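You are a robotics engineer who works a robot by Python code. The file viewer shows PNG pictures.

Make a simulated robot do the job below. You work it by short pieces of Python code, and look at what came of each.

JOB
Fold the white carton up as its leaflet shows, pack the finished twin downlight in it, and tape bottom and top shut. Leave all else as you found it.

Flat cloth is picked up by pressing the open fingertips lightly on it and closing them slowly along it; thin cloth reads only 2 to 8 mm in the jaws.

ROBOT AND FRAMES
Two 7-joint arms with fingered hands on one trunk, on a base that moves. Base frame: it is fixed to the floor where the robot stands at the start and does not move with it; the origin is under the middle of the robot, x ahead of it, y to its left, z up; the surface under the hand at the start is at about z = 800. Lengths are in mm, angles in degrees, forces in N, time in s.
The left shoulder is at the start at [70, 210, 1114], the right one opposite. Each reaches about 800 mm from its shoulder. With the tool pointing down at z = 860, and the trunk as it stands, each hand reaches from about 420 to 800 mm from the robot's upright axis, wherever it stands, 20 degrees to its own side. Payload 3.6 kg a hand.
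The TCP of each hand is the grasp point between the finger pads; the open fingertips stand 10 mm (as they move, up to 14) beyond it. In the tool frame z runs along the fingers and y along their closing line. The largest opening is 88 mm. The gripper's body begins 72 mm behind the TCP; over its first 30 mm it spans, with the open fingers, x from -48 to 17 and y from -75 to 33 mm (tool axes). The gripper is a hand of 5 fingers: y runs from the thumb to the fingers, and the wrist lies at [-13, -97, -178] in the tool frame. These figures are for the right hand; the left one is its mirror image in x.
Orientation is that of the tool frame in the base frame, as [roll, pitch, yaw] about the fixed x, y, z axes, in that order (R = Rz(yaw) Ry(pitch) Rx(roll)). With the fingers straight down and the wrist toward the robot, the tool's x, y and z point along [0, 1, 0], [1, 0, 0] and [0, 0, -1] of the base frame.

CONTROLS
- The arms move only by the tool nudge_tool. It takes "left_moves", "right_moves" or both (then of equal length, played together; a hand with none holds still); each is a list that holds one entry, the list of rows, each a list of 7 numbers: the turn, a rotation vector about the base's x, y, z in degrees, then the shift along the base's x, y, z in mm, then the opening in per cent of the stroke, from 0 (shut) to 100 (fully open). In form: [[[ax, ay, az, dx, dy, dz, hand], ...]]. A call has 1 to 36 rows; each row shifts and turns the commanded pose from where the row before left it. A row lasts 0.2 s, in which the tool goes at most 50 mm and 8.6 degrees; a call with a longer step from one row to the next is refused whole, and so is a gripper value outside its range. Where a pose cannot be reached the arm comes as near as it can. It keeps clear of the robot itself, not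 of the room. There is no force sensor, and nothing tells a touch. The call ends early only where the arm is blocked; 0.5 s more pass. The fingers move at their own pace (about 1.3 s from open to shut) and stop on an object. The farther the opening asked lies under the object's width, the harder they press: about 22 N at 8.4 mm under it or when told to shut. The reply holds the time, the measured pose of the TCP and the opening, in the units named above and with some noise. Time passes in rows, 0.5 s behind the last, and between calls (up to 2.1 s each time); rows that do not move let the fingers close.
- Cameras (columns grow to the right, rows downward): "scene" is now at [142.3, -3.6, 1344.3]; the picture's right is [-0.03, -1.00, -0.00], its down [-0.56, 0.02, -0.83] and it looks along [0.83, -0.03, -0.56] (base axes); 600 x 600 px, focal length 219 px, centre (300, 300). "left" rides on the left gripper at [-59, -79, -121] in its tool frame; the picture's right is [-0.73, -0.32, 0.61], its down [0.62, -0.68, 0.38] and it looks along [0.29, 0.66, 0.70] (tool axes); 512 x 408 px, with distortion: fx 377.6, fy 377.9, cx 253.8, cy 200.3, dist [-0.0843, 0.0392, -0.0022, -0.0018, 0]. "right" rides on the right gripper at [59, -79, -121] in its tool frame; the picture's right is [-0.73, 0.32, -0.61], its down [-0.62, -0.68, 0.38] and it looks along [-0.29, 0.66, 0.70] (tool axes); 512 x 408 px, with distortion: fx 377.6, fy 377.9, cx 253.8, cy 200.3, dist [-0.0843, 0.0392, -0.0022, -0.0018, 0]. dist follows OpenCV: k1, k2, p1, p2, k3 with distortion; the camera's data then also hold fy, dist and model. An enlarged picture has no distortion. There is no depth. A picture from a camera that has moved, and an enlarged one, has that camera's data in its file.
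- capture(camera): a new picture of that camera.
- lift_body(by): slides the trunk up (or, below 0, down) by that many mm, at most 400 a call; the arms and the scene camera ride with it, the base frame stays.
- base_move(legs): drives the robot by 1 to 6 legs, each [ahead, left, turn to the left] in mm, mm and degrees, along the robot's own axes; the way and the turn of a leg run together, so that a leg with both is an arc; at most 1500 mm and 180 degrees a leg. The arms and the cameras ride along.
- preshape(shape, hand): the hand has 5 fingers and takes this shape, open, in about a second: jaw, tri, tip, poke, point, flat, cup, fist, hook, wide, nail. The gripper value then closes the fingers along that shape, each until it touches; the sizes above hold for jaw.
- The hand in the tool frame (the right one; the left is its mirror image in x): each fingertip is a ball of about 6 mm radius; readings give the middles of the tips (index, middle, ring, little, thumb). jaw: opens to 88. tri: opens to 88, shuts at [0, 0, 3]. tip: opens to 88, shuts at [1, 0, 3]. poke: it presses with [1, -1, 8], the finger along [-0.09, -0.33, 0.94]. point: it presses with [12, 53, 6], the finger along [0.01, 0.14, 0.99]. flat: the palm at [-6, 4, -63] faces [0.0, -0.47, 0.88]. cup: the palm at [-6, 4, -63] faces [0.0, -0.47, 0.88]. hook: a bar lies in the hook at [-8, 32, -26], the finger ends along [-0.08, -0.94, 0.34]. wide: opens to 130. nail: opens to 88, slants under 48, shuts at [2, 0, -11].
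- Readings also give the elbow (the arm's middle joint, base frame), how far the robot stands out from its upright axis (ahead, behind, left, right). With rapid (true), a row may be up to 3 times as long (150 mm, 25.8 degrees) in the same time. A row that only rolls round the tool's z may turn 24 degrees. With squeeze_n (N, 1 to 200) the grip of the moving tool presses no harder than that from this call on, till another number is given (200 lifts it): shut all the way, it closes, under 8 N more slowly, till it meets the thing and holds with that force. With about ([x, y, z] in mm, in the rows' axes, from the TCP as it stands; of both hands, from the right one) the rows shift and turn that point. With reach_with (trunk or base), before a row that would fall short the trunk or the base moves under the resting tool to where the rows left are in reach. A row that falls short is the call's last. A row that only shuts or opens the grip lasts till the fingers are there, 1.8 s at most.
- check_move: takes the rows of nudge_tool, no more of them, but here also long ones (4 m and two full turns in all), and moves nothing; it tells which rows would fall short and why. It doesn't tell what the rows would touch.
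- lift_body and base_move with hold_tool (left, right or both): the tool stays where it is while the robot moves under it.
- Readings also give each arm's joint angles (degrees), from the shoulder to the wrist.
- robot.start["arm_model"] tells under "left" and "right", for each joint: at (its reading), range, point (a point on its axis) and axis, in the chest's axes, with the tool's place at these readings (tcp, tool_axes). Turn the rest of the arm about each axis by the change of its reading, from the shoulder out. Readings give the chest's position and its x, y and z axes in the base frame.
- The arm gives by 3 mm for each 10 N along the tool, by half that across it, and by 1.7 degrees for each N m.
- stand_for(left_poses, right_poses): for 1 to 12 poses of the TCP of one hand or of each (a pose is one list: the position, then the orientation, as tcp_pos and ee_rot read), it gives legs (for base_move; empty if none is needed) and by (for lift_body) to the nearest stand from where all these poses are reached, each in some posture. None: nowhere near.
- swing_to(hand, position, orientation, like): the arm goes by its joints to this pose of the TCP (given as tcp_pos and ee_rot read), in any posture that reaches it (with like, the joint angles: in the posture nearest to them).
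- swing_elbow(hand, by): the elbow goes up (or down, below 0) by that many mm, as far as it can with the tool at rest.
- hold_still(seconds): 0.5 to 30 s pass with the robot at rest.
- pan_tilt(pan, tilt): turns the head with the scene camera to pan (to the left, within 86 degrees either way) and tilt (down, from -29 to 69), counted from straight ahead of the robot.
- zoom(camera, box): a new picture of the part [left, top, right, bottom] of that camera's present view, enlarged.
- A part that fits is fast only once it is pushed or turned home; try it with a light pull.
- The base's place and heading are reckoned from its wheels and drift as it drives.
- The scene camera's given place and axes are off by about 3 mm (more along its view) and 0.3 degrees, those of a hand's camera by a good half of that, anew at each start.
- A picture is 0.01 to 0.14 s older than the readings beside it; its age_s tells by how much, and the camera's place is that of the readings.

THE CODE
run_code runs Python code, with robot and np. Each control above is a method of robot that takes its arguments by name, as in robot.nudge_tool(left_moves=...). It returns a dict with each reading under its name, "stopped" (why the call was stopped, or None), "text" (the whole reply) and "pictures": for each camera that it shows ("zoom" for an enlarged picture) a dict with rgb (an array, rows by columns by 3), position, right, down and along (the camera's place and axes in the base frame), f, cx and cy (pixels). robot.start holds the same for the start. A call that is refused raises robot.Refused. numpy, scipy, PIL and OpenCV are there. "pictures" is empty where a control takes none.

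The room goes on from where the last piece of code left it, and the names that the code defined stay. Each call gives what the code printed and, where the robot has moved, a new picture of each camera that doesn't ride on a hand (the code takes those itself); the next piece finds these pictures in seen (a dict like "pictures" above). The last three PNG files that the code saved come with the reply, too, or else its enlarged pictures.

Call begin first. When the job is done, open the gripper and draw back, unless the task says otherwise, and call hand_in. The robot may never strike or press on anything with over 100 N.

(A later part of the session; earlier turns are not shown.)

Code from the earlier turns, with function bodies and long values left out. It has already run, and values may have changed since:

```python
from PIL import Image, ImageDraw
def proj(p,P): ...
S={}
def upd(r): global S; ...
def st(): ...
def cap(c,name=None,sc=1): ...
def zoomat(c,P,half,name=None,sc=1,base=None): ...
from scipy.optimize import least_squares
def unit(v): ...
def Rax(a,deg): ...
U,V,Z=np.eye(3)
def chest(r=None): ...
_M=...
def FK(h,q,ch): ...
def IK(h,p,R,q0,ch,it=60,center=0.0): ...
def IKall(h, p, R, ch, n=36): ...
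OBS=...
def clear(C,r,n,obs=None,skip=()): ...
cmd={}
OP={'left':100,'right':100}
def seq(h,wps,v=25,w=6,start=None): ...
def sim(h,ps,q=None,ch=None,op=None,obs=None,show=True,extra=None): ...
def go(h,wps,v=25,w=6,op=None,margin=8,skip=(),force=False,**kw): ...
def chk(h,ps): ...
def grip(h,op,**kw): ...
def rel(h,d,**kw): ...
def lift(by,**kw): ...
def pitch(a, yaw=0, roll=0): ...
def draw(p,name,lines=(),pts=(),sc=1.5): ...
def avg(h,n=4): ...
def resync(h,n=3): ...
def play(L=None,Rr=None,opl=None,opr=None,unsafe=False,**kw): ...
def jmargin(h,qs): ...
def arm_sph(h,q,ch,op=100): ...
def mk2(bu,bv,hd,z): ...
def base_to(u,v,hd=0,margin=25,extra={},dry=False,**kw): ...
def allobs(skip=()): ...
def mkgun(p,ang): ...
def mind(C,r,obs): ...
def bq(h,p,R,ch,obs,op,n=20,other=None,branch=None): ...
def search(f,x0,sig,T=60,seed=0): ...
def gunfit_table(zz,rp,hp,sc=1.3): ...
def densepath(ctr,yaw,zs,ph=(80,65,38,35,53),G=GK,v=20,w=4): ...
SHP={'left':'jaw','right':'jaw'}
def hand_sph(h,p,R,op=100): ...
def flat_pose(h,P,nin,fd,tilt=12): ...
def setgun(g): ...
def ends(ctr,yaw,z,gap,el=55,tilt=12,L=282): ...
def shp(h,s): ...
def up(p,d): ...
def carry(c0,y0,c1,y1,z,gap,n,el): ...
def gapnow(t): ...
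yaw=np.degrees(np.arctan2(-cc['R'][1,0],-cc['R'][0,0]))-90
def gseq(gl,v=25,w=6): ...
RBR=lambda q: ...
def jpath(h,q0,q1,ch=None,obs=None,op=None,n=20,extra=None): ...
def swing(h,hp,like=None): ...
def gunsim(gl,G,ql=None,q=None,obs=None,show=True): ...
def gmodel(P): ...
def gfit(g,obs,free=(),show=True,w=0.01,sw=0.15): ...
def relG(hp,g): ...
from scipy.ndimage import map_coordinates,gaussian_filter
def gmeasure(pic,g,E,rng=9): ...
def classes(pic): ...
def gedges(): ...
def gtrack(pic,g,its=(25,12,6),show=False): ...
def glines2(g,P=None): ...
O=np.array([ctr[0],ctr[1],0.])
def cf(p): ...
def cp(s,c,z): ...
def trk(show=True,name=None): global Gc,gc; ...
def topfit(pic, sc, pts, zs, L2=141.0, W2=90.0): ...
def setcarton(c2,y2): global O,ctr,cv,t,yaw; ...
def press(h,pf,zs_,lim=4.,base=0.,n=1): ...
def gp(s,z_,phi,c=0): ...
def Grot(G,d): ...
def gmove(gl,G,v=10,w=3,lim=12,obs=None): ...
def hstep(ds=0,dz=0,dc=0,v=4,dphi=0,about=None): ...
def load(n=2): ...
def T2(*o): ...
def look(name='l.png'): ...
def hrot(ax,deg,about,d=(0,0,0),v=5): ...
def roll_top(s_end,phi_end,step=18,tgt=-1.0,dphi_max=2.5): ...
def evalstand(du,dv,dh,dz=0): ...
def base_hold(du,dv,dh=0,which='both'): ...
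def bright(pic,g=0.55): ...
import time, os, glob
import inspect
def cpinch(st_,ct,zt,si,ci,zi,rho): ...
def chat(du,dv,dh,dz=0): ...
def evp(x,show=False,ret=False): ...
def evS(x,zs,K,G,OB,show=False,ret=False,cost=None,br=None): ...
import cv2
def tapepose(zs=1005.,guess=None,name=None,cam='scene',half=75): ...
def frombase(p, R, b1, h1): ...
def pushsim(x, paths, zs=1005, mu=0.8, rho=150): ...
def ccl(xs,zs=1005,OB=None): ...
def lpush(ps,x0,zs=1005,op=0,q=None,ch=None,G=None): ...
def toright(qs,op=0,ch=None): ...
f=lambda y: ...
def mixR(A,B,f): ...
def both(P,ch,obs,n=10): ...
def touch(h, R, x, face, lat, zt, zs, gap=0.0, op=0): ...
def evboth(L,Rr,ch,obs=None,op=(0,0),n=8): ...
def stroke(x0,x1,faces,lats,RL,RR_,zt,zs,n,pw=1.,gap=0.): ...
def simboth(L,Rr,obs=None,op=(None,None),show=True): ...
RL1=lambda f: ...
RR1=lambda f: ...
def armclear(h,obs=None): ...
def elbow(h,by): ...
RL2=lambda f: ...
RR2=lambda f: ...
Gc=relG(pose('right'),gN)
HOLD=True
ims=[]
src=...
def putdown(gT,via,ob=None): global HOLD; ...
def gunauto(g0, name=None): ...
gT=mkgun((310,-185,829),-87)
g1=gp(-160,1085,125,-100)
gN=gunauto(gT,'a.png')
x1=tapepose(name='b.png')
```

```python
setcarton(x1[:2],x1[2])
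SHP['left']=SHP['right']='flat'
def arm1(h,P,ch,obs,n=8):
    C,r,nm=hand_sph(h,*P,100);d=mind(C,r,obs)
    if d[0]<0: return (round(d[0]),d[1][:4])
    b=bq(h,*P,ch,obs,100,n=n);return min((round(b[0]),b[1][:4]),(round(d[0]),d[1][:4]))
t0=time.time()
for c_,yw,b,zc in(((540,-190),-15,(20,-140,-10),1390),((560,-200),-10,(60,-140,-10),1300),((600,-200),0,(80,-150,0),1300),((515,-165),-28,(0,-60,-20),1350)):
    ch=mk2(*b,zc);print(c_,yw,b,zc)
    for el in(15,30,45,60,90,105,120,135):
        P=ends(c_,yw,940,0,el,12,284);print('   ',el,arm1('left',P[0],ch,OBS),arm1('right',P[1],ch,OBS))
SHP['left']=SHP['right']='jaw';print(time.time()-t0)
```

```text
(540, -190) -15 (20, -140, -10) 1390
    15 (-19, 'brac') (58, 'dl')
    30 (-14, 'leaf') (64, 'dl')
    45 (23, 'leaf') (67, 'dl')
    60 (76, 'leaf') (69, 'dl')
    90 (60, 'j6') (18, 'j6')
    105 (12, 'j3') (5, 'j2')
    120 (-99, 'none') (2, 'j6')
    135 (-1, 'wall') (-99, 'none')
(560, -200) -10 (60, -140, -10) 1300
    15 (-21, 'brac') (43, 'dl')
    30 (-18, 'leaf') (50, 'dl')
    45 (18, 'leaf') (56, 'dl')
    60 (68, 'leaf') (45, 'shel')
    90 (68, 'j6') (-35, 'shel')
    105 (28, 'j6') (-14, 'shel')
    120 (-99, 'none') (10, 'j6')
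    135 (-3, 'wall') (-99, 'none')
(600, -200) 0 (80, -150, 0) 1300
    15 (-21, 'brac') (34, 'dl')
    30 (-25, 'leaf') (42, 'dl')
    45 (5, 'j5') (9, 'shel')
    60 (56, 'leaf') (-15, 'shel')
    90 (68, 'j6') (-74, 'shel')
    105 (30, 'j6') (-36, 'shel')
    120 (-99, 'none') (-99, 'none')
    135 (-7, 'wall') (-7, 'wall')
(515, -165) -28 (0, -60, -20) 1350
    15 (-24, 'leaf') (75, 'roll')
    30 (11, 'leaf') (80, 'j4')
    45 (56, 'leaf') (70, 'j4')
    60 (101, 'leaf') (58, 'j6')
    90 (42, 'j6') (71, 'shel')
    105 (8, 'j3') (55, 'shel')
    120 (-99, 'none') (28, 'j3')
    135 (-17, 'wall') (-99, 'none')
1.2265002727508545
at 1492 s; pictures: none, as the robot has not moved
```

```python
SHP['left']=SHP['right']='flat'
def evF(x,show=False):
    bu,bv,hd,zc,yw,d1,s1=x;ch=mk2(bu,bv,hd,zc);out=[(1402-zc+40,'trunk'),(110-bu+30,'base')]
    tt=Rax(Z,yw)@V;c2=np.cross(tt,Z);P1=np.array([515,-165,0.])+d1*c2+s1*tt
    K=[(cp(0,-20,950),yaw,36),(P1-69*c2+968*Z,yw,97),(P1+910*Z,yw,97),(P1-20*c2+915*Z,yw,42),(P1-85*c2+930*Z,yw,100),(P1-20*c2+875*Z,yw,100)]
    for i,(p,y_,el) in enumerate(K):
        P=ends(p[:2],y_,p[2],0,el,12,284)
        for h,pp in zip(('left','right'),P):
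            C,r,nm=hand_sph(h,*pp,100);d=mind(C,r,OBS);out.append((d[0]+5,f'{h[0]}h{i}'+d[1]))
            b=bq(h,*pp,ch,OBS,100,n=8);out.append((b[0],f'{h[0]}{i}'+b[1]))
            if show: print(h,i,b[2] is not None and b[2].round().astype(int).tolist())
    v=np.array([o[0] for o in out]);m=v.min()
    if show: print([(round(a),b) for a,b in sorted(out)[:10]])
    return m-6*np.log(np.exp(-(v-m)/6).sum()),min(out)
xF,fx,n=search(evF,[0,-60,-20,1350,-28,70,0],[25,25,5,25,4,15,15],T=40);print(xF.round(1),fx,n);evF(xF,True)
SHP['left']=SHP['right']='jaw'
```

```text
[  85.3   35.7  -48.4 1387.5  -38.6    2.9   -9.1] (np.float64(26.570391066417287), (26.923014557148008, 'lh0leaflet')) 172
left 0 [-25, 78, -44, 119, 101, 34, 65]
right 0 [5, 23, -42, 103, 52, -34, 77]
left 1 [61, 83, -97, 106, -59, 48, -78]
right 1 [60, 29, -87, 97, -89, 54, -40]
left 2 [59, 67, -98, 82, 130, -50, 90]
right 2 [57, 17, -86, 68, -80, 56, -60]
left 3 [-3, 78, -59, 107, 72, 19, 98]
right 3 [1, 22, -45, 104, 30, -32, 102]
left 4 [50, 79, -91, 102, -58, 47, -81]
right 4 [55, 28, -88, 92, -88, 54, -44]
left 5 [53, 64, -96, 78, 131, -51, 88]
right 5 [54, 15, -87, 63, -79, 56, -64]
[(27, 'lh0leaflet'), (48, 'l0leaflet'), (54, 'trunk'), (55, 'base'), (62, 'r2j6'), (62, 'r5j6'), (66, 'l2wall'), (68, 'r1j6'), (68, 'r4j6'), (71, 'lh2wall')]
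at 1492 s; pictures: none, as the robot has not moved
```

```python
SHP['left']=SHP['right']='flat'
def evF(x,show=False):
    bu,bv,hd,zc,yw,d1,s1,eh=x;ch=mk2(bu,bv,hd,zc);out=[(1402-zc+40,'trunk'),(30-bu+45,'base')]
    tt=Rax(Z,yw)@V;c2=np.cross(tt,Z);P1=np.array([515,-165,0.])+d1*c2+s1*tt
    K=[(P1-50*c2+968*Z,yw,eh),(P1+910*Z,yw,eh),(P1-20*c2+915*Z,yw,36),(P1-20*c2+875*Z,yw,eh),(cp(0,-20,950),yaw,40)]
    for i,(p,y_,el) in enumerate(K):
        P=ends(p[:2],y_,p[2],0,el,12,284)
        for h,pp in zip(('left','right'),P):
            C,r,nm=hand_sph(h,*pp,100);d=mind(C,r,OBS);out.append((d[0]+5,f'{h[0]}h{i}'+d[1]))
            b=bq(h,*pp,ch,OBS,100,n=8);out.append((b[0],f'{h[0]}{i}'+b[1]))
            if show: print(h,i,b[2] is not None and b[2].round().astype(int).tolist())
    out.append((ccl([np.r_[(P1-70*c2)[:2],yw],np.r_[(P1-20*c2)[:2],yw]])[0]+15,'carton'))
    v=np.array([o[0] for o in out]);m=v.min()
    if show: print([(round(a),b) for a,b in sorted(out)[:10]])
    return m-6*np.log(np.exp(-(v-m)/6).sum())+0.6*eh,min(out)
xF,fx,n=search(evF,[25,30,-45,1380,-38,40,-10,105],[25,25,5,25,4,15,15,5],T=50);print(xF.round(1),fx,n);evF(xF,True)
SHP['left']=SHP['right']='jaw'
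```

```text
[  51.7  -15.1  -49.1 1407.4  -38.7  -34.5  -61.8  119.2] (np.float64(78.90828736571967), (10, 'carton')) 299
left 0 [61, 71, -99, 86, -48, 68, -77]
right 0 [83, 10, -129, 73, -23, 50, -69]
left 1 [56, 56, -98, 61, 137, -72, 93]
right 1 [68, -3, -127, 35, -22, 67, -79]
left 2 [-14, 74, -58, 103, -111, -33, -88]
right 2 [-8, 22, -46, 103, 24, -20, 98]
left 3 [51, 54, -97, 58, -43, 70, -90]
right 3 [64, -4, -128, 33, -22, 65, -81]
left 4 [-51, 79, -18, 111, 80, 30, 91]
right 4 [8, 15, -48, 97, -139, 36, -93]
[(10, 'carton'), (22, 'l1j6'), (23, 'base'), (23, 'lh2leaflet'), (28, 'l3j6'), (28, 'l2leaflet'), (32, 'l0j6'), (35, 'rh3roll2'), (35, 'trunk'), (35, 'r1j6')]
at 1492 s; pictures: none, as the robot has not moved
```

```python
src='''
def E2(p,yw,el,gap=0,tilt=12): return ends(p[:2],yw,p[2],gap,el,tilt,284)
def epath(keys,v=10,w=3):
    # keys: (pivot,yaw,el,gap)
    L=[];Rr=[]
    for a,b in zip(keys[:-1],keys[1:]):
        n=max(1,int(np.ceil(max(np.linalg.norm(b[0]-a[0])/v,abs(b[1]-a[1])/(w*.6),abs(b[2]-a[2])/w,abs(b[3]-a[3])/v))))
        for f in np.linspace(0,1,n+1)[1:]:
            P=E2(a[0]+(b[0]-a[0])*f,a[1]+(b[1]-a[1])*f,a[2]+(b[2]-a[2])*f,a[3]+(b[3]-a[3])*f);L.append(P[0]);Rr.append(P[1])
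    return L,Rr
def fcorners(p,yw,th,cs):
    tt=Rax(Z,yw)@V;c2=np.cross(tt,Z);a=np.radians(th)
    return np.array([p+s*tt+(c*np.cos(a)+h*np.sin(a))*c2+(-c*np.sin(a)+h*np.cos(a))*Z for s in(-142,-70,0,70,142) for c,h in cs])
'''
open('lib13.py','a').write(src);exec(src)
SHP['left']=SHP['right']='flat'
ywF=-36;tF=Rax(Z,ywF)@V;cF=np.cross(tF,Z);P1=np.array([515,-165,0.])+50*cF-15*tF;print(P1)
pA=cp(0,-20,950);csA=[(110.5,-150),(110.5,55),(-70.5,55),(-70.5,-150)]
KA=[(pA+90*Z,yaw,40,25),(pA,yaw,40,25),(pA,yaw,40,-1),(pA+50*Z,yaw,40,-1),(P1-45*cF+1005*Z,ywF,75,-1),(P1-45*cF+985*Z,ywF,108,-1),(P1-45*cF+960*Z,ywF,108,-1),(P1+910*Z,ywF,108,-1),(P1+910*Z,ywF,108,25)]
pB=P1-20*cF+915*Z
KB=[KA[-1],(pB+30*Z,ywF,75,25),(pB,ywF,40,25),(pB,ywF,40,-1),(pB+35*Z,ywF,40,-1),(pB-30*cF+45*Z,ywF,108,-1),(pB-30*cF+5*Z,ywF,108,-1),(pB+15*cF-40*Z,ywF,108,-1),(pB+15*cF-40*Z,ywF,108,25),(pB+15*cF+130*Z,ywF,90,35)]
L,Rr=epath(KA+KB[1:],20,6);print(len(L))
for th,k in((0,3),(35,4),(68,5),(68,6),(90,7)):
    C=fcorners(KA[k][0],KA[k][1],th,csA);print(th,C[:,2].min().round(),mind(C,0,{k:v for k,v in OBS.items() if k!='table'}))
for b in((35,0,-47,1390),(30,20,-45,1390),(30,-20,-42,1390)):
    print(b);r=evboth(L,Rr,mk2(*b),op=(100,100),n=14)
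SHP['left']=SHP['right']='jaw'
```

```text
[ 546.6 -206.5    0. ]
75
0 850.0 (58.436623697067205, 'dl')
35 819.0 (50.20125665607419, 'brace')
68 826.0 (41.178607596010536, 'roll2')
68 801.0 (33.76192295597009, 'brace')
90 800.0 (35.61851205507772, 'tape')
(35, 0, -47, 1390)
   left none
   right none
(30, 20, -45, 1390)
   left none
   right none
(30, -20, -42, 1390)
   left none
   right none
at 1492 s; pictures: none, as the robot has not moved
```

```python
src='''
def jcost(h,q):
    rg=_M[h][5];m=np.minimum(q-rg[:,0],rg[:,1]-q);return np.exp(-m/10).sum()
def simopt(h,ps,q,ch,op=100,obs=None,step=3,wo=0.):
    q=np.array(q,float);qs=[];bad=[];best={};obs=obs or OBS
    def cost(q):
        c=jcost(h,q)
        if wo: C,r,n=arm_sph(h,q,ch,op);c+=wo*np.exp(-mind(C[22:],r[22:],obs)[0]/25)
        return c
    for i,(p,R) in enumerate(ps):
        q,e,a=IK(h,p,R,q,ch)
        for k in range(2):
            t_,Rt,pts,axs=FK(h,q,ch);J=np.vstack([np.cross(axs,t_-pts).T,200*axs.T]);n=np.linalg.svd(J)[2][-1]
            c=[cost(q+s*step*n) for s in(-1,0,1)];j=int(np.argmin(c))
            if j==1: break
            q,e,a=IK(h,p,R,q+(j-1)*step*n,ch)
        qs.append(q)
        if e>3 or a>1: bad.append((i,round(e),round(a)))
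        C,r,n=arm_sph(h,q,ch,op)
        for k,v in clear(C,r,n,obs).items():
            if k not in best or v[0]<best[k][0]: best[k]=(v[0],v[1],i)
    return qs,bad,best
def bestopt(h,ps,ch,op=100,n=12,wo=1.,show=True):
    res=[]
    for q,m,e in IKall(h,*ps[0],ch,n)[:6]:
        qs,bad,best=simopt(h,ps,q,ch,op,wo=wo);jm=jmargin(h,qs);k=min(best,key=lambda k:best[k][0]);res.append((min(jm[0]*2,best[k][0])-len(bad),bad[:1],len(bad),jm,k,best[k],qs))
    res.sort(key=lambda r:-r[0])
    if show:
        for r in res[:2]: print('  ',h,r[:6],np.round(r[6][0]).astype(int).tolist())
    return res
'''
open('lib13.py','a').write(src);exec(src)
SHP['left']=SHP['right']='flat'
for b in((35,0,-47,1390),(30,-20,-42,1390)):
    print(b);rl=bestopt('left',L,mk2(*b));rr_=bestopt('right',Rr,mk2(*b))
print(np.round(rl[0][6][::4]).astype(int));print(np.round(rr_[0][6][::4]).astype(int))
SHP['left']=SHP['right']='jaw'
```

```text
(35, 0, -47, 1390)
   left (-6, [(29, 3, 1)], 4, (1, 6), 'wall', (-2, 'wrist', 29)) [-48, 29, 34, 122, -92, 43, -119]
   left (-6, [(29, 3, 1)], 4, (1, 5), 'wall', (-2, 'wrist', 29)) [-48, 29, 34, 122, 88, -43, 61]
   right (-32, [(25, 12, 1)], 14, (-9, 4), 'dl', (45, 'i', 31)) [49, 35, -88, 111, -156, 27, -31]
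   right (-61, [(25, 13, 1)], 43, (-9, 4), 'dl', (19, 'k1', 41)) [-2, -7, -18, 111, -145, 70, -112]
(30, -20, -42, 1390)
   left (-5, [(27, 4, 1)], 7, (1, 6), 'wall', (5, 'cam', 29)) [-46, 38, 29, 120, -88, 40, -120]
   left (-5, [(27, 4, 2)], 7, (1, 5), 'wall', (6, 'cam', 29)) [-46, 38, 29, 120, 92, -40, 60]
   right (-58, [(26, 4, 1)], 40, (-9, 4), 'dl', (11, 'palm1', 41)) [-6, -6, -17, 115, -147, 67, -108]
   right (-58, [(26, 3, 1)], 40, (-9, 4), 'dl', (11, 'palm1', 41)) [79, 30, -125, 115, -18, -32, -144]
[[ -46   38   29  120  -88   40 -120]
 [ -44   44   15  108  -72   27 -139]
 [ -51   56   12  117  -73   13 -129]
 [ -42   71   13  115  -80   30  -97]
 [  14   72  -30   97  -73   60  -85]
 [  50   62  -66   73  -64   79  -81]
 [  69   52 -102   53  -43   76  -93]
 [  72   33 -144   25    0   80 -112]
 [  83   55 -135   62  -17   55 -117]
 [  72   75 -115   87  -30   31 -128]
 [  -2   71  -40   89  -20   21 -168]
 [ -18   60  -16   95  -47   21 -155]
 [  -1   75  -34   99  -60   26 -117]
 [  32   73  -59   90  -65   49  -94]
 [  56   61  -79   69  -58   73  -86]
 [  62   48  -98   46  -44   76  -97]
 [  65   31 -141   17    0   80 -113]
 [  78   44 -136   41  -11   73 -113]
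 [  90   62 -124   68  -34   64 -102]]
[[  -6   -6  -17  115 -147   67 -108]
 [  -2    9  -29  103 -139   47 -104]
 [   5   15  -41  108 -147   45  -84]
 [  22   18  -49  109 -142   61  -57]
 [  42   19  -58   95 -118   68  -43]
 [  58   13  -71   68  -87   71  -49]
 [  63    4  -86   45  -68   68  -63]
 [  63  -17  -95    3  -50   79  -89]
 [  63  -13  -59    3  -87   74  -98]
 [  58  -13   22    3 -157   68 -124]
 [  44   -9  -12    3  -90   55 -171]
 [  45  -12  -13    3  -90   53 -171]
 [  55  -12 -114    3   -7   59 -145]
 [  64  -16 -122    3  -21   72 -106]
 [  67  -17 -146    3    0   80  -88]
 [  60  -17   11    3 -159   79  -86]
 [  64  -22  -70    3  -71   78 -105]
 [  67    6  -98   41  -55   61  -73]
 [  80   18 -105   70  -57   49  -60]]
at 1492 s; pictures: none, as the robot has not moved
```

```python
SHP['left']=SHP['right']='flat';OBt={k:v for k,v in OBS.items() if k!='table'}
def evF(x,show=False):
    bu,bv,hd,zc,yw,d1,s1,eh=x;ch=mk2(bu,bv,hd,zc);out=[(1402-zc+40,'trunk'),(35-bu+45,'base')]
    tt=Rax(Z,yw)@V;c2=np.cross(tt,Z);P1=np.array([515,-165,0.])+d1*c2+s1*tt
    K=[(P1+910*Z,yw,eh),(P1-20*c2+915*Z,yw,40),(P1-25*c2+875*Z,yw,eh),(cp(0,-20,950),yaw,40)]
    d=mind(fcorners(P1+910*Z,yw,90,csA),0,OBt);out.append((d[0]+15,'carton'+d[1]))
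    for i,(p,y_,el) in enumerate(K):
        P=ends(p[:2],y_,p[2],8,el,12,284)
        for h,pp in zip(('left','right'),P):
            C,r,nm=hand_sph(h,*pp,100);d=mind(C,r,OBS);out.append((d[0]+10,f'{h[0]}h{i}'+d[1]))
            b=bq(h,*pp,ch,OBS,100,n=8);out.append((b[0],f'{h[0]}{i}'+b[1]))
            if show: print(h,i,b[2] is not None and b[2].round().astype(int).tolist())
    v=np.array([o[0] for o in out]);m=v.min()
    if show: print([(round(a),b) for a,b in sorted(out)[:10]])
    return m-6*np.log(np.exp(-(v-m)/6).sum())+0.35*eh,min(out)
xF,fx,n=search(evF,[35,0,-42,1330,-36,35,-15,97],[25,25,5,25,4,12,12,4],T=45);print(xF.round(1),fx,n);evF(xF,True)
SHP['left']=SHP['right']='jaw'
```

```text
[  15.    18.3  -43.3 1294.1  -29.5   32.1    2.    95.1] (np.float64(72.16026992334659), (46.5862141895778, 'lh3leaflet')) 366
left 0 [82, 66, -110, 74, -43, 60, -88]
right 0 [84, -2, -124, 39, -24, 60, -85]
left 1 [-30, 86, -17, 113, -110, -10, -69]
right 1 [19, 17, -44, 101, 41, -44, 100]
left 2 [74, 68, -106, 78, -45, 56, -90]
right 2 [82, 1, -125, 47, -25, 53, -85]
left 3 [81, 99, -128, 124, 98, 9, 82]
right 3 [18, 21, -43, 112, 40, -50, 105]
[(47, 'lh3leaflet'), (47, 'l3leaflet'), (52, 'l0j6'), (52, 'r0j2'), (53, 'cartontape'), (55, 'r2j3'), (62, 'l2j6'), (64, 'lh0wall'), (65, 'rh2dl'), (65, 'base')]
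at 1492 s; pictures: none, as the robot has not moved
```

```python
go('right',[(np.array([280,-380,1000.]),None),(np.array([330,-385,1010.]),pitch(25,40,0))],v=20,op=0)
p=cap('right');zz=zoomat('right',cp(-142,0,960),130,base=p);draw(zz,'a.png',[np.array([cp(-142,a,b) for a,b in((-24,1005),(-24,955),(24,955),(24,1005))])],sc=1.6)
go('right',[(np.array([340,-330,1130.]),pitch(30,10,0))],v=20)
go('left',[(np.array([500,120,1200.]),pitch(30,-25,0))],v=20)
base_to(15,18,-43,dry=True);st()
```

```text
off right [1.4 2.  1.3] [-0.   0.1 -0. ]
base clear {}
left T [ 501.4  119.6 1198.2] y [0.79, -0.36, 0.5] z [0.45, -0.21, -0.87] open 0.3 jaw q [75, 105, -96, 123, 13, -13, 73] elb [ 114.3  349.9 1400.9]
right T [ 340.9 -327.7 1131.2] y [0.85, 0.15, 0.5] z [0.49, 0.09, -0.87] open 0.0 jaw q [44, 51, -77, 134, -6, -54, 69] elb [   2.8 -609.7 1244.2]
base T [ -69.6 -132.6] -18.8 chest z 1393.0 t 1498.9
at 1499 s; pictures: scene, a.png
```

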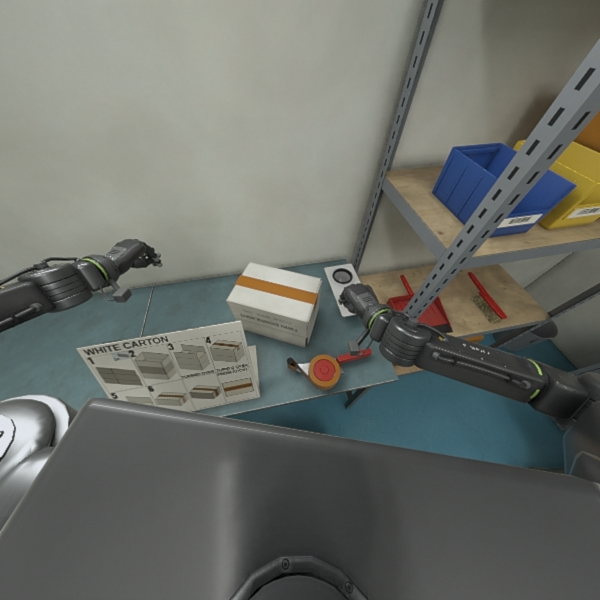

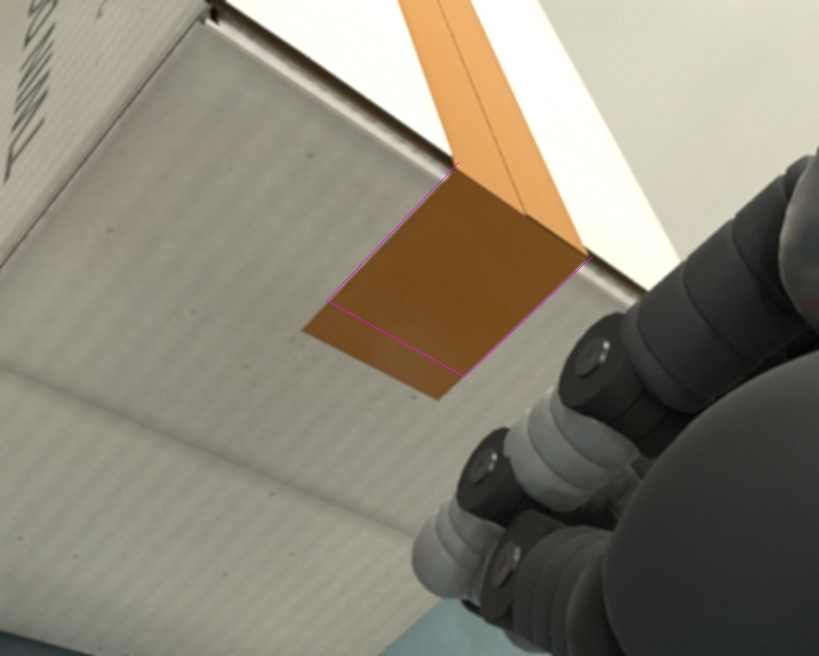

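```python
base_to(15,18,-43);upd(robot.pan_tilt(pan=22,tilt=48))
lift(-95);st();print(armclear('left',allobs()),armclear('right',allobs()))
x1=tapepose(name='a.png')
```

```text
base clear {}
left T [ 640.5   11.4 1198.5] y [0.57, -0.66, 0.5] z [0.32, -0.38, -0.87] open 0.3 jaw q [75, 105, -96, 123, 14, -13, 73] elb [ 382.6  379.1 1404.1]
right T [ 308.2 -329.8 1130.5] y [0.84, -0.22, 0.5] z [0.48, -0.12, -0.87] open 0.0 jaw q [44, 51, -77, 134, -5, -54, 69] elb [-119.4 -449.8 1244.2]
base T [14.1 17.4] -43.4 chest z 1392.8 t 1501.8
left T [ 640.5   11.4 1104.1] y [0.57, -0.66, 0.5] z [0.32, -0.38, -0.87] open 0.3 jaw q [75, 105, -96, 123, 14, -13, 73] elb [ 382.   380.6 1308. ]
right T [ 309.2 -330.8 1036.7] y [0.84, -0.21, 0.5] z [0.48, -0.12, -0.87] open 0.0 jaw q [44, 51, -76, 134, -5, -54, 69] elb [-115.9 -448.4 1149.3]
base T [14.1 17.3] -43.4 chest z 1297.1 t 1504.6
{} {}
tape pose [ 515.8 -163.1  -28. ] fill 0.93 s [-141.3  141.2] c [-22.6  22.6]
at 1505 s; pictures: scene, a.png
```

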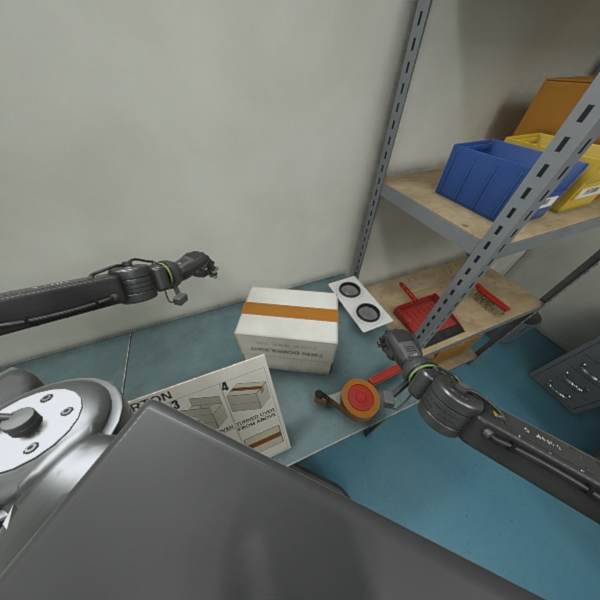

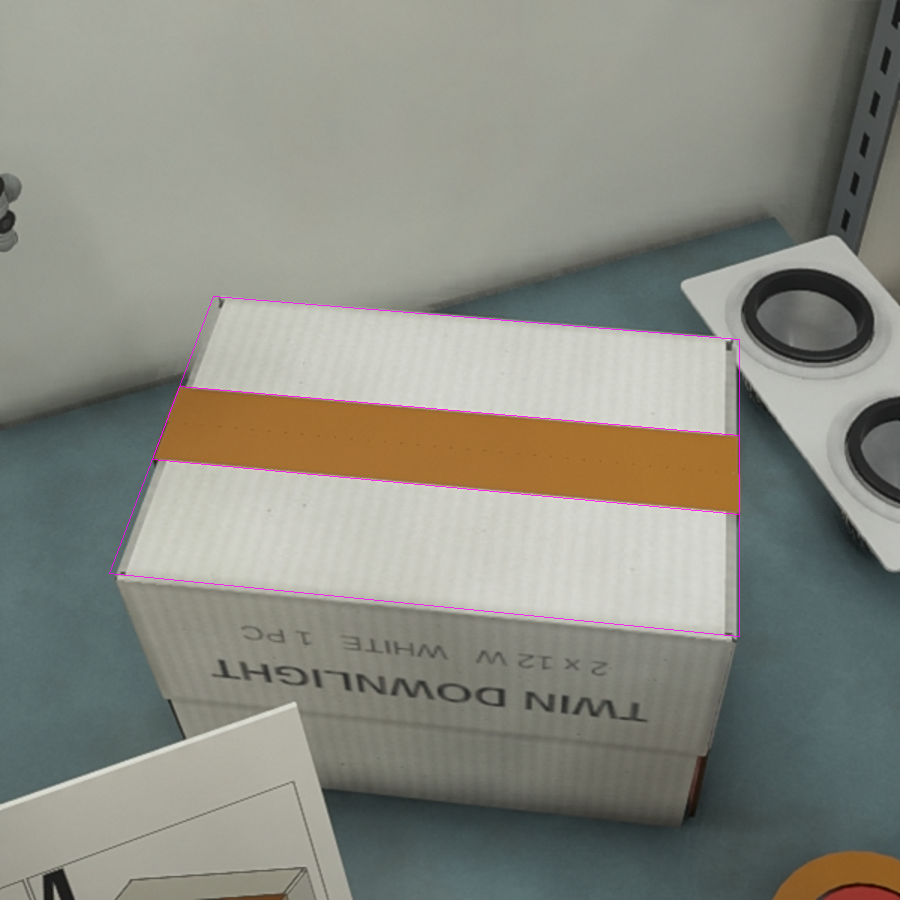

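```python
setcarton(x1[:2],x1[2]);shp('left','flat');shp('right','flat');print(OP)
a=E2(np.array([0,0,900.]),0,40,0);b=E2(np.array([0,0,900.]),0,40,10);print(a[0][0]-b[0][0],(a[0][0]+a[0][1]@[9,89,-16]),(a[1][0]+a[1][1]@[-9,89,-16]))
ywF=-29.5;tF=Rax(Z,ywF)@V;cF=np.cross(tF,Z);P1=O+32*cF+2*tF;print(P1,O)
pA=cp(0,-18,950)
KA=[(pA+70*Z,yaw,42,30),(pA,yaw,40,25),(pA,yaw,40,-2),(pA+50*Z,yaw,42,-2),(P1-45*cF+1003*Z,ywF,75,-2),(P1-45*cF+985*Z,ywF,99,-2),(P1-45*cF+960*Z,ywF,99,-2),(P1+910*Z,ywF,99,-2),(P1+910*Z,ywF,99,25)]
P0=E2(*KA[0]);AL=seq('left',[P0[0]],20,5);AR=seq('right',[P0[1]],20,5)
L,Rr=epath(KA,20,6)
for h,A,B in(('left',AL,L),('right',AR,Rr)):
    qs,bad,best=simopt(h,A+B,S[h+'_joint angles'],chest());print(h,len(A),bad[:3],jmargin(h,qs),{k:v for k,v in best.items() if v[0]<70});print(np.round(qs[::5]).astype(int));print(chk(h,A+B)[:200].split('\n')[0])
    sim(h,A,obs=allobs())
```

```text
{'left': 100, 'right': 100}
[  0. -10.   0.] [  0. 148. 900.] [   0. -148.  900.]
[ 544.6 -177.1    0. ] [ 515.8 -163.1    0. ]
left 22 [(44, 4, 1), (45, 13, 4), (46, 21, 6)] (1, 1) {'wall': (58, 'cam', 48), 'leaflet': (35, 'wrist', 27)}
[[  69  104  -90  123   16  -13   77]
 [  57  106  -80  125   29  -12   90]
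 [  55  107  -81  126   51  -10   93]
 [  50  108  -81  127   74   -4   92]
 [  70  109 -102  129  117   -7   67]
 [ 105  107 -146  122  153   -3   23]
 [  51  102  -91  131  135    5   54]
 [  -7  106  -23  118  136  -25   87]
 [ -56  114   26   90  150  -57   95]
 [ -65  124   22   83  163  -49   83]]
every row is in reach
left 22 rows; unreachable [] 0 | clear {'cAD': (46, 'l', 21), 'cADb': (37, 'r', 21), 'cBCb': (44, 'm', 21), 'cAB': (35, 'r', 21), 'cABb': (36, 'r', 21)} | q [74, 110, -107, 130, 121, -7, 67]
right 22 [] (6, 4) {'dl': (52, 'i', 48)}
[[  42   49  -72  132    0  -54   68]
 [  59   48  -85  130   12  -54   95]
 [  71   46  -94  126   23  -47  119]
 [  63   44  -83  122   35  -44  126]
 [  50   39  -69  119   45  -43  131]
 [  34   34  -62  111   41  -37  122]
 [  42   31  -65  116   40  -46  133]
 [  71   27  -83  100   80  -50  139]
 [  83   11  -97   63  124  -65  121]
 [  78   -1 -103   37  133  -68  105]]
every row is in reach
right 22 rows; unreachable [] 0 | clear {'cAD': (49, 'l', 21), 'cADb': (40, 'r', 21), 'cDC': (37, 'r', 21), 'cDCb': (38, 'r', 21), 'cBCb': (41, 'm', 21)} | q [36, 32, -53, 118, 47, -52, 122]
at 1506 s; pictures: scene
```

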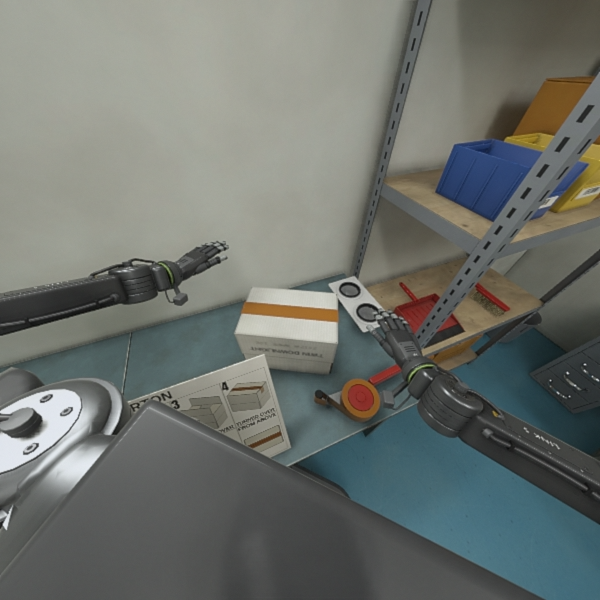

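```python
play(AL,AR);st();print(armclear('left'),armclear('right'))
play(*epath(KA[:2],12));print(armclear('left'),armclear('right'))
def gaps():
    a,b=avg('left',2),avg('right',2);tl=a[0]+np.array(S['left_fingertips'])@a[1].T;tr=b[0]+np.array(S['right_fingertips'])@b[1].T;tt=unit((tl[1]-tr[1])*[1,1,0])
    print('span',((tl[:4]-tr[:4])@tt-12).round(1),'dev',((a[0]-cmd['left'][0])@tt).round(1),((b[0]-cmd['right'][0])@tt).round(1),'fl',np.round(S['left_fingertips'])[:3,1:].tolist())
play(*epath([KA[1],(pA,yaw,40,5)],6));gaps()
play(*epath([(pA,yaw,40,5),(pA,yaw,40,0)],2));gaps()
play(*epath([(pA,yaw,40,0),(pA,yaw,40,-2)],2));gaps();st()
zoomat('scene',cp(0,0,960),80,'a.png',1.5)
```

```text
left T [ 515.3   -7.3 1079.1] y [0.76, -0.09, -0.64] z [-0.27, -0.94, -0.19] open 0.3 flat q [23, 111, -68, 131, 76, 13, 118] elb [ 396.9  358.  1377.4]
right T [ 386.8 -250.8 1079.7] y [0.5, -0.58, -0.65] z [0.63, 0.75, -0.19] open 0.1 flat q [35, 32, -53, 119, 46, -53, 123] elb [ -54.4 -402.2 1086.3]
base T [14.1 17.4] -43.4 chest z 1296.3 t 1512.0
{} {}
{'leaflet': (44, 'wrist')} {}
 off left [-1.  -1.2 -2.1] [0.1 0.1 0. ]
span [295.5 292.  294.9 305.8] dev -1.6 1.5 fl [[82.0, -20.0], [90.0, -16.0], [82.0, -20.0]]
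 off right [-1.7 -0.3 -2.8] [0.  0.3 0.2]
span [290.4 286.1 289.7 300.4] dev 0.1 -1.2 fl [[82.0, -20.0], [90.0, -17.0], [82.0, -20.0]]
span [287.2 284.9 287.1 297.4] dev 1.3 -0.6 fl [[82.0, -20.0], [90.0, -18.0], [82.0, -21.0]]
left T [ 500.1  -33.1 1007.4] y [0.78, -0.1, -0.62] z [-0.26, -0.95, -0.18] open 0.3 flat q [24, 96, -76, 126, 106, 17, 78] elb [ 426.   343.7 1307.6]
right T [ 399.8 -222.5 1007.4] y [0.52, -0.59, -0.62] z [0.64, 0.75, -0.18] open 80.6 flat q [27, 27, -56, 111, 36, -43, 118] elb [ -53.6 -366.2 1049.4]
base T [14.1 17.3] -43.4 chest z 1297.3 t 1523.4
at 1523 s; pictures: scene, a.png
```

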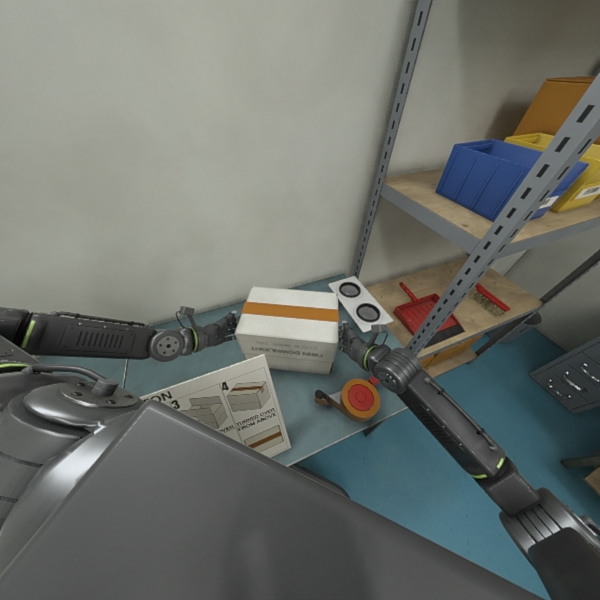

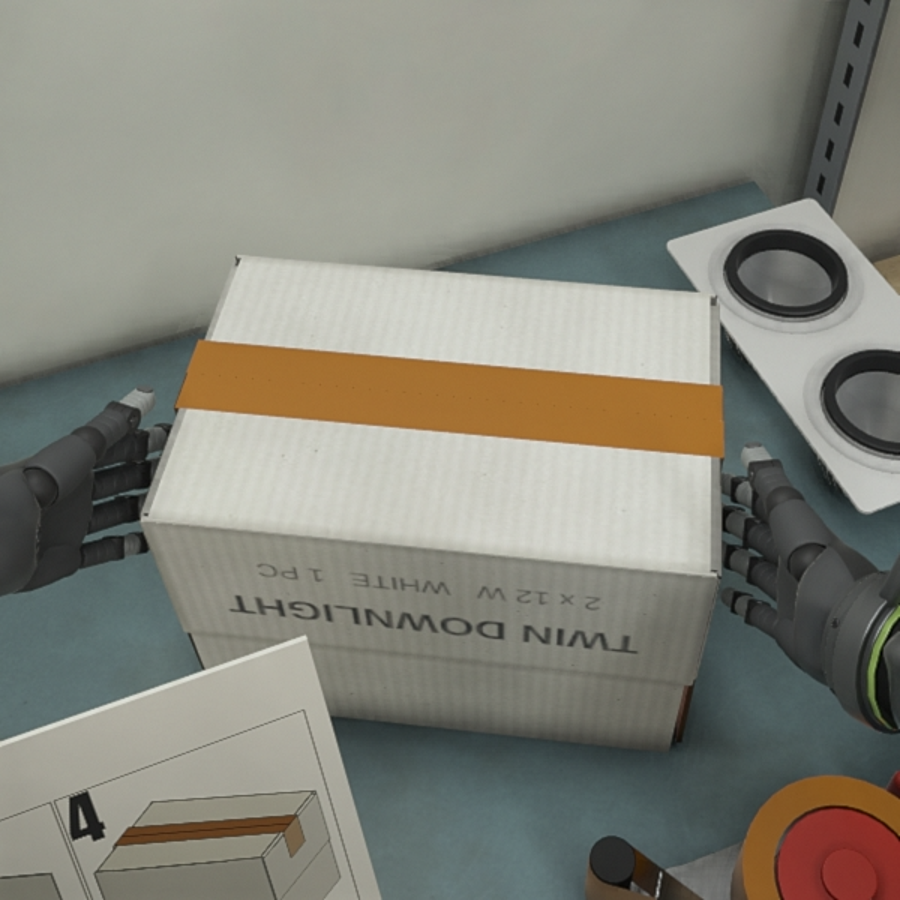

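```python
g_=-3.2
KA=[(pA,yaw,40,-2),(pA,yaw,40,g_),(pA+50*Z,yaw,42,g_),(P1-45*cF+1003*Z,ywF,75,g_),(P1-45*cF+990*Z,ywF,99,g_)]
play(*epath(KA[:3],6));gaps();z1=zoomat('scene',cp(0,0,990),85)
play(*epath(KA[2:4],8,2.5));gaps();st();print(armclear('left'),armclear('right'));z2=zoomat('scene',cp(0,0,990),85)
Image.fromarray(np.hstack([z1['rgb'],z2['rgb']])).save('a.png')
```

```text
off left [-0.3  1.6 -2.9] [ 0.6 -0.6  0.4]
span [285.6 282.3 285.9 295.9] dev 1.1 -0.9 fl [[82.0, -20.0], [89.0, -17.0], [82.0, -21.0]]
 off left [ 0.8  0.5 -2.7] [ 0.7 -0.5  0.3]
span [289.8 283.  287.2 297. ] dev 0.8 -2.3 fl [[82.0, -22.0], [89.0, -16.0], [82.0, -21.0]]
left T [ 547.3  -57.1 1080.9] y [0.36, 0.13, -0.92] z [-0.41, -0.87, -0.28] open 0.3 flat q [-13, 106, -15, 115, 135, -31, 92] elb [ 448.9  310.5 1369.2]
right T [ 442.4 -242.5 1083. ] y [0.07, -0.37, -0.93] z [0.54, 0.8, -0.28] open 0.0 flat q [57, 20, -62, 97, 73, -70, 135] elb [  51.3 -416.3 1147.1]
base T [14.1 17.4] -43.4 chest z 1298.4 t 1534.0
{} {}
at 1534 s; pictures: scene, a.png
```

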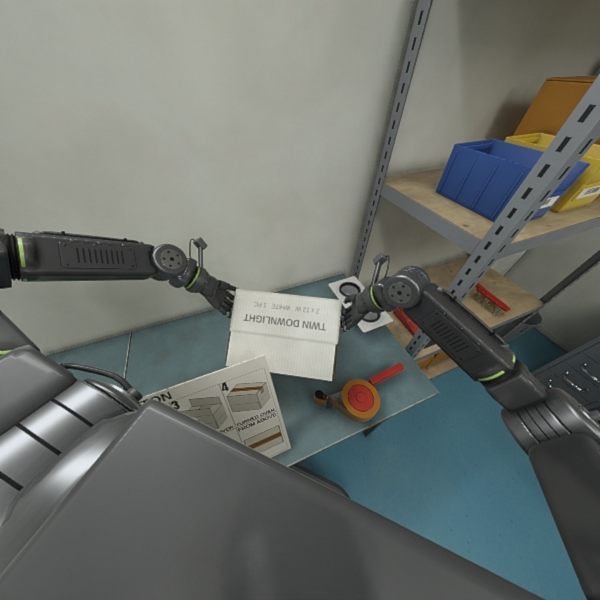

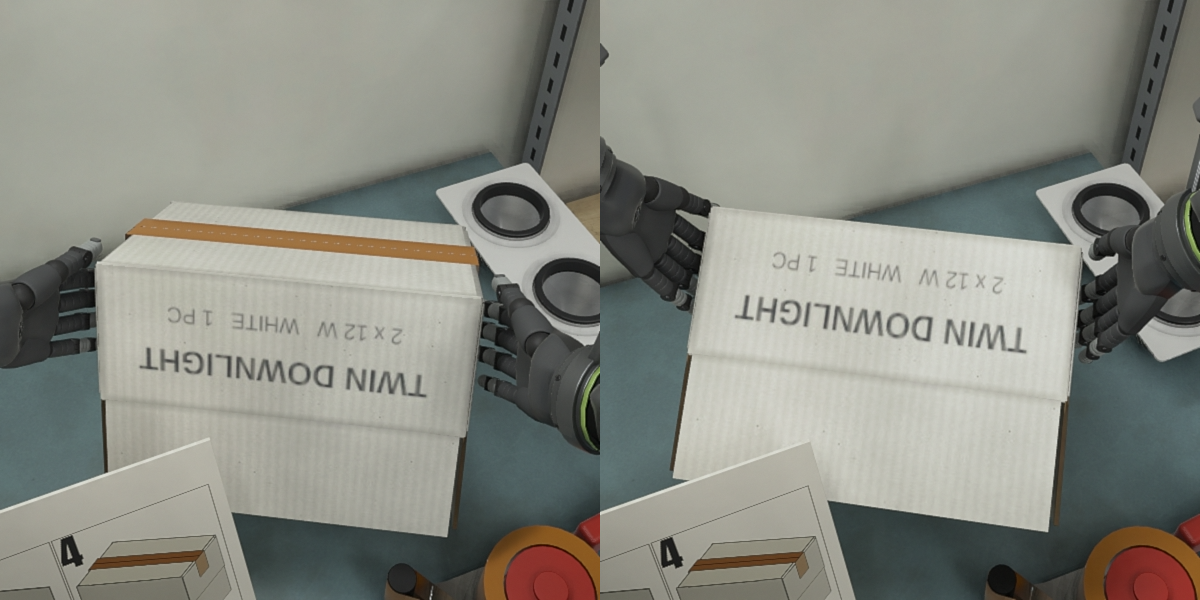

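```python
src='''
def ffit(pic,obs,p,yw,th0):
    # obs: ((s,c,h) in carton coordinates about the centre of the taped face at tilt 0, u, v)
    tt=Rax(Z,yw)@V;c2=np.cross(tt,Z)
    def pts(x,L):
        t2=Rax(Z,yw+x[4])@V;c3=np.cross(t2,Z);a=np.radians(x[3]);return np.array([x[:3]+s*t2+(c*np.cos(a)+h*np.sin(a))*c3+(-c*np.sin(a)+h*np.cos(a))*Z for s,c,h in L])
    r=least_squares(lambda x:(proj(pic,pts(x,[o[0] for o in obs]))-[o[1:] for o in obs]).ravel(),np.r_[p,th0,0]);x=r.x;a=np.radians(x[3]);d=p-x[:3];dc,dz=d@c2,d[2]
    print('tilt %.1f yaw %.1f'%(x[3],yw+x[4]),'pivot in carton c %.0f h %.0f s %.0f'%(dc*np.cos(a)-dz*np.sin(a),dc*np.sin(a)+dz*np.cos(a),d@tt),'res',np.abs(r.fun).max().round(1),'low',pts(x,[(0,90.5,-204),(0,90.5,0),(0,-90.5,0),(0,-90.5,-204)])[:,2].round())
    return x
'''
open('lib13.py','a').write(src);exec(src)
ffit(z2,[((141,-90.5,-2),113,207),((-141,-90.5,-2),480,245),((136.5,-90.5,-204),72,477),((-136.5,-90.5,-204),448,531),((141,-90.5,-114),88,353),((-141,-90.5,-114),468,402)],KA[3][0],ywF,50)
ffit(z1,[((141,-90.5,-2),98,263),((-141,-90.5,-2),481,297),((141,90.5,-2),172,202),((-141,90.5,-2),466,226),((-136.5,-90.5,-204),446,536),((141,-90.5,-114),101,399),((-141,-90.5,-114),466,437)],KA[2][0],yaw,20)
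```

```text
tilt 57.6 yaw -29.7 pivot in carton c -27 h -53 s 1 res 1.5 low [ 823.  932. 1085.  976.]
tilt 30.3 yaw -28.1 pivot in carton c -25 h -51 s 0 res 1.4 low [ 809.  985. 1077.  900.]
at 1534 s; pictures: none, as the robot has not moved
```

```python
K5=(P1-25*cF+985*Z,ywF,99,g_);K6=(P1-10*cF+945*Z,ywF,99,g_);K7=(P1+919*Z,ywF,99,g_)
play(*epath([KA[3],K5],6,2.5));gaps();print(armclear('left'),armclear('right'));z1=zoomat('scene',np.r_[P1[:2],930],85)
play(*epath([K5,K6],5,2.5));z2=zoomat('scene',np.r_[P1[:2],930],85);st()
Image.fromarray(np.hstack([z1['rgb'],z2['rgb']])).save('a.png')
```

```text
off left [ 0.5  1.1 -2.9] [ 0.6 -0.4 -0.3]
span [288.8 284.3 289.5 298.1] dev 1.1 -3.0 fl [[82.0, -22.0], [89.0, -16.0], [82.0, -21.0]]
{'wall': (72, 'cam')} {}
left T [ 605.   -90.5 1024.6] y [0.01, 0.32, -0.95] z [-0.51, -0.81, -0.29] open 0.3 flat q [-66, 123, 25, 80, 163, -55, 83] elb [ 508.1  187.3 1348.1]
right T [ 501.9 -275.6 1022.2] y [-0.27, -0.17, -0.95] z [0.43, 0.86, -0.28] open 0.0 flat q [74, 2, -84, 44, 113, -74, 113] elb [ 151.8 -369.  1216.7]
base T [14.1 17.3] -43.4 chest z 1298.9 t 1541.9
at 1542 s; pictures: scene, a.png
```

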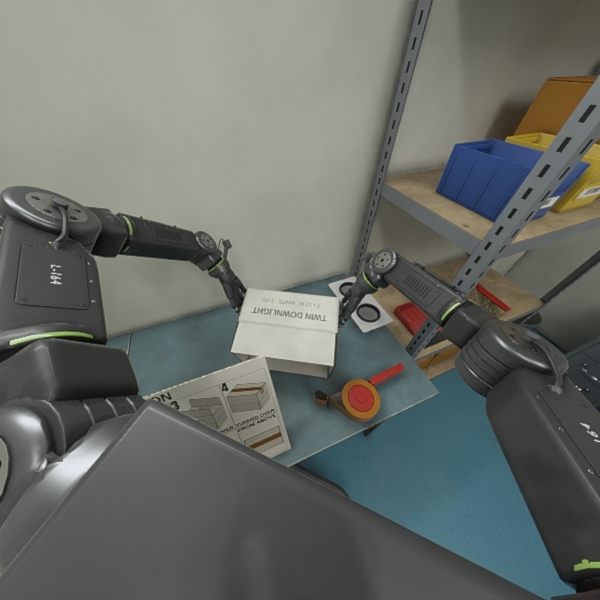

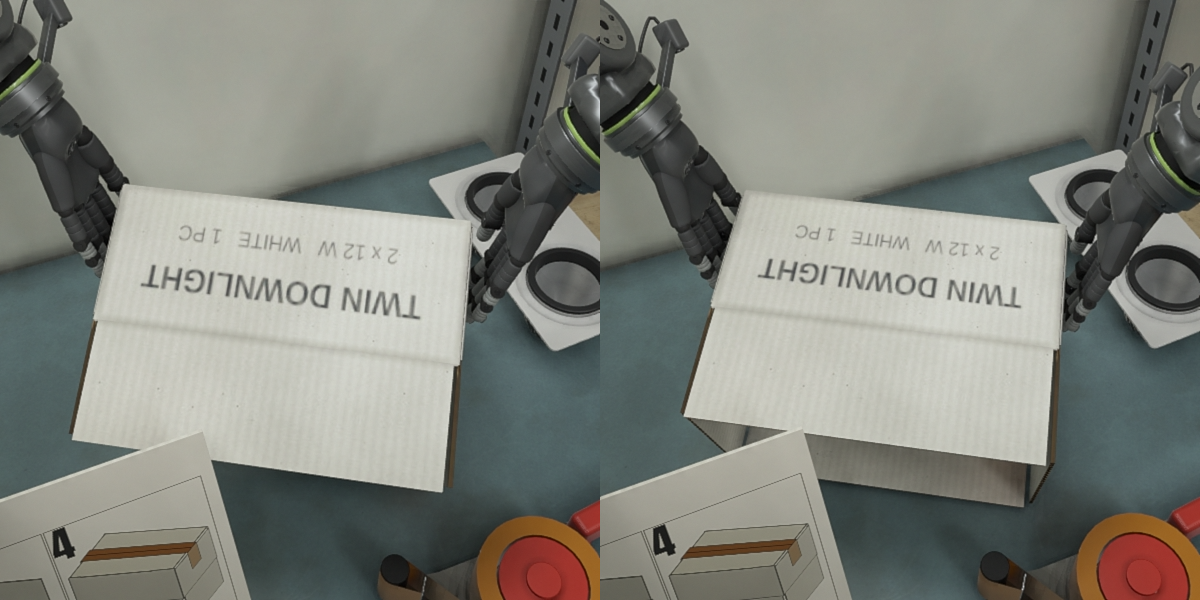

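```python
K7=(P1+919*Z,ywF,96,g_)
play(*epath([K6,K7],4,2.5));gaps()
K8=(P1+919*Z,ywF,94,20)
play(*epath([K7,(P1+919*Z,ywF,96,3),K8],4,2.5));st();print(armclear('left'),armclear('right'))
z1=zoomat('scene',np.r_[P1[:2],900],85,'a.png',1.5)
```

```text
off left [-6.7  4.5 23.5] [ 2.2  1.8 -0.1]
 off right [-3.2 -0.3 17.1] [0.5 2.2 0.4]
span [289.5 284.4 289.6 297. ] dev 0.7 -2.0 fl [[82.0, -22.0], [89.0, -16.0], [82.0, -21.0]]
 off left [-8.4  3.7 24.4] [ 1.7  2.1 -0.1]
 off right [-4.5  2.8 17.1] [1.1 1.9 0.1]
left T [ 612.   -69.1 1023.7] y [0.04, 0.3, -0.95] z [-0.5, -0.82, -0.28] open 0.3 flat q [-65, 120, 24, 80, 161, -55, 81] elb [ 503.   208.3 1342.8]
right T [ 489.7 -293.1 1016.4] y [-0.22, -0.19, -0.96] z [0.45, 0.85, -0.27] open 0.0 flat q [73, 7, -84, 49, 111, -71, 112] elb [ 129.3 -388.8 1212.7]
base T [14.1 17.4] -43.4 chest z 1298.9 t 1547.2
{'wall': (55, 'cam')} {'dl': (75, 'i')}
at 1547 s; pictures: scene, a.png
```

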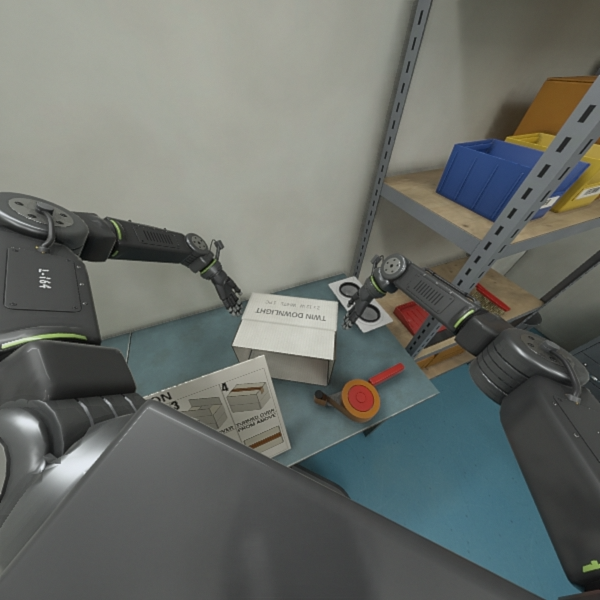

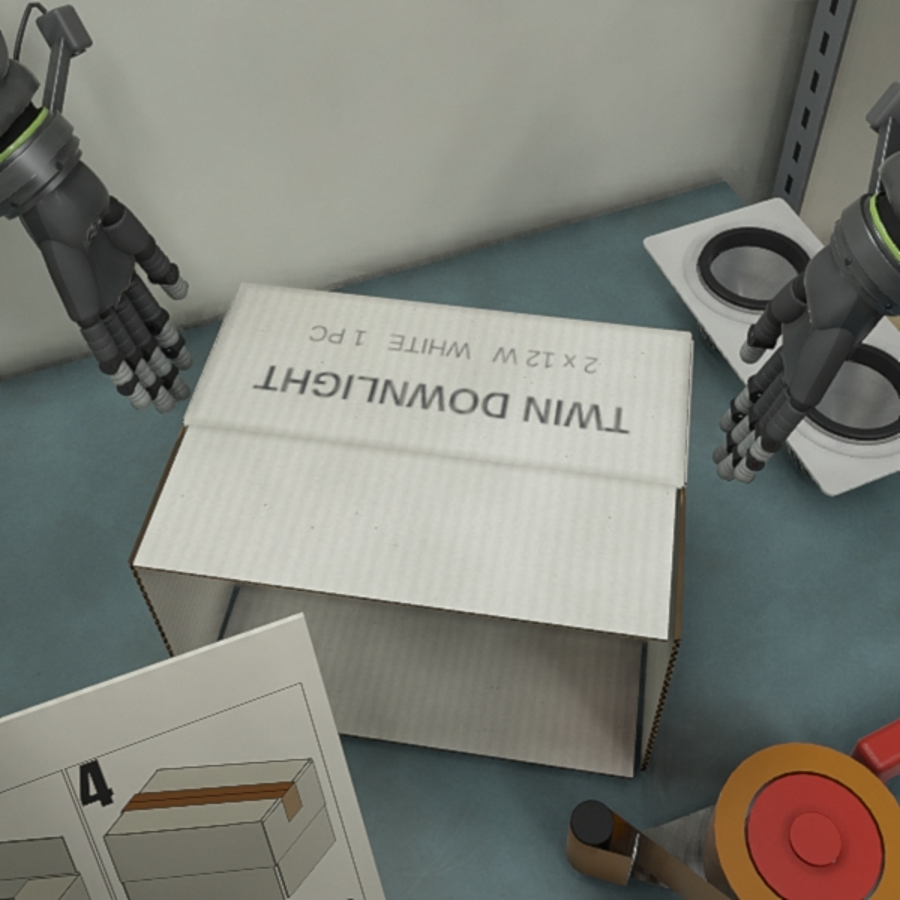

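```python
print(S['text'][:700]);resync('left');resync('right');print(S['text'][:300])
xf=ffit(z1,[((141,-90.5,-2),242/1.5,283/1.5),((-141,-90.5,-2),692/1.5,331/1.5),((136.5,-90.5,-204),135/1.5,565/1.5),((-136.5,-90.5,-204),668/1.5,639/1.5),((141,-90.5,-114),185/1.5,424/1.5),((-141,-90.5,-114),686/1.5,487/1.5),((-136.5,90.5,-204),633/1.5,776/1.5)],P1+919*Z,ywF,90);print(xf)
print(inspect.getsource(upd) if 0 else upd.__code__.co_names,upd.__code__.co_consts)
```

```text
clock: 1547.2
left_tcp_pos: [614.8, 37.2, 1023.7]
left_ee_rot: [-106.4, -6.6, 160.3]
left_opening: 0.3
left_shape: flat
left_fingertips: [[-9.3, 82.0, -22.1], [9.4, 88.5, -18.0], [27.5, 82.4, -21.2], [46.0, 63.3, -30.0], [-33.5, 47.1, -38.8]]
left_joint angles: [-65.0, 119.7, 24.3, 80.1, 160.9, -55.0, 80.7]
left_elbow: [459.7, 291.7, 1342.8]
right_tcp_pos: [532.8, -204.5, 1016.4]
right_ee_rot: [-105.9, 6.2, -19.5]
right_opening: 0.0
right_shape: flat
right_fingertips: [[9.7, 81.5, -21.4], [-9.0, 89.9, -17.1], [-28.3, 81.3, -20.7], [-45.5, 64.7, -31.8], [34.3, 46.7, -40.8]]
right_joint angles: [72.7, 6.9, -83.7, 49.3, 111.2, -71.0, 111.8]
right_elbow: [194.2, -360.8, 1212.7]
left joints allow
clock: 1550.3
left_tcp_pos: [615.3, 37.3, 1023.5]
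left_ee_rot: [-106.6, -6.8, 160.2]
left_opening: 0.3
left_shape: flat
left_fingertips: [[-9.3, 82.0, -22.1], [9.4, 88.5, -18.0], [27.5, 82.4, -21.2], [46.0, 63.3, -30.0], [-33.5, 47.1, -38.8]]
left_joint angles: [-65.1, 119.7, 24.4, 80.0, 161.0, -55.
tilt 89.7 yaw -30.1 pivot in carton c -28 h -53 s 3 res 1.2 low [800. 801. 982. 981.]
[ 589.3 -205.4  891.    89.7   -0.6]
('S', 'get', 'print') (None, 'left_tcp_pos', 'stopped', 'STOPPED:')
at 1550 s; pictures: scene
```

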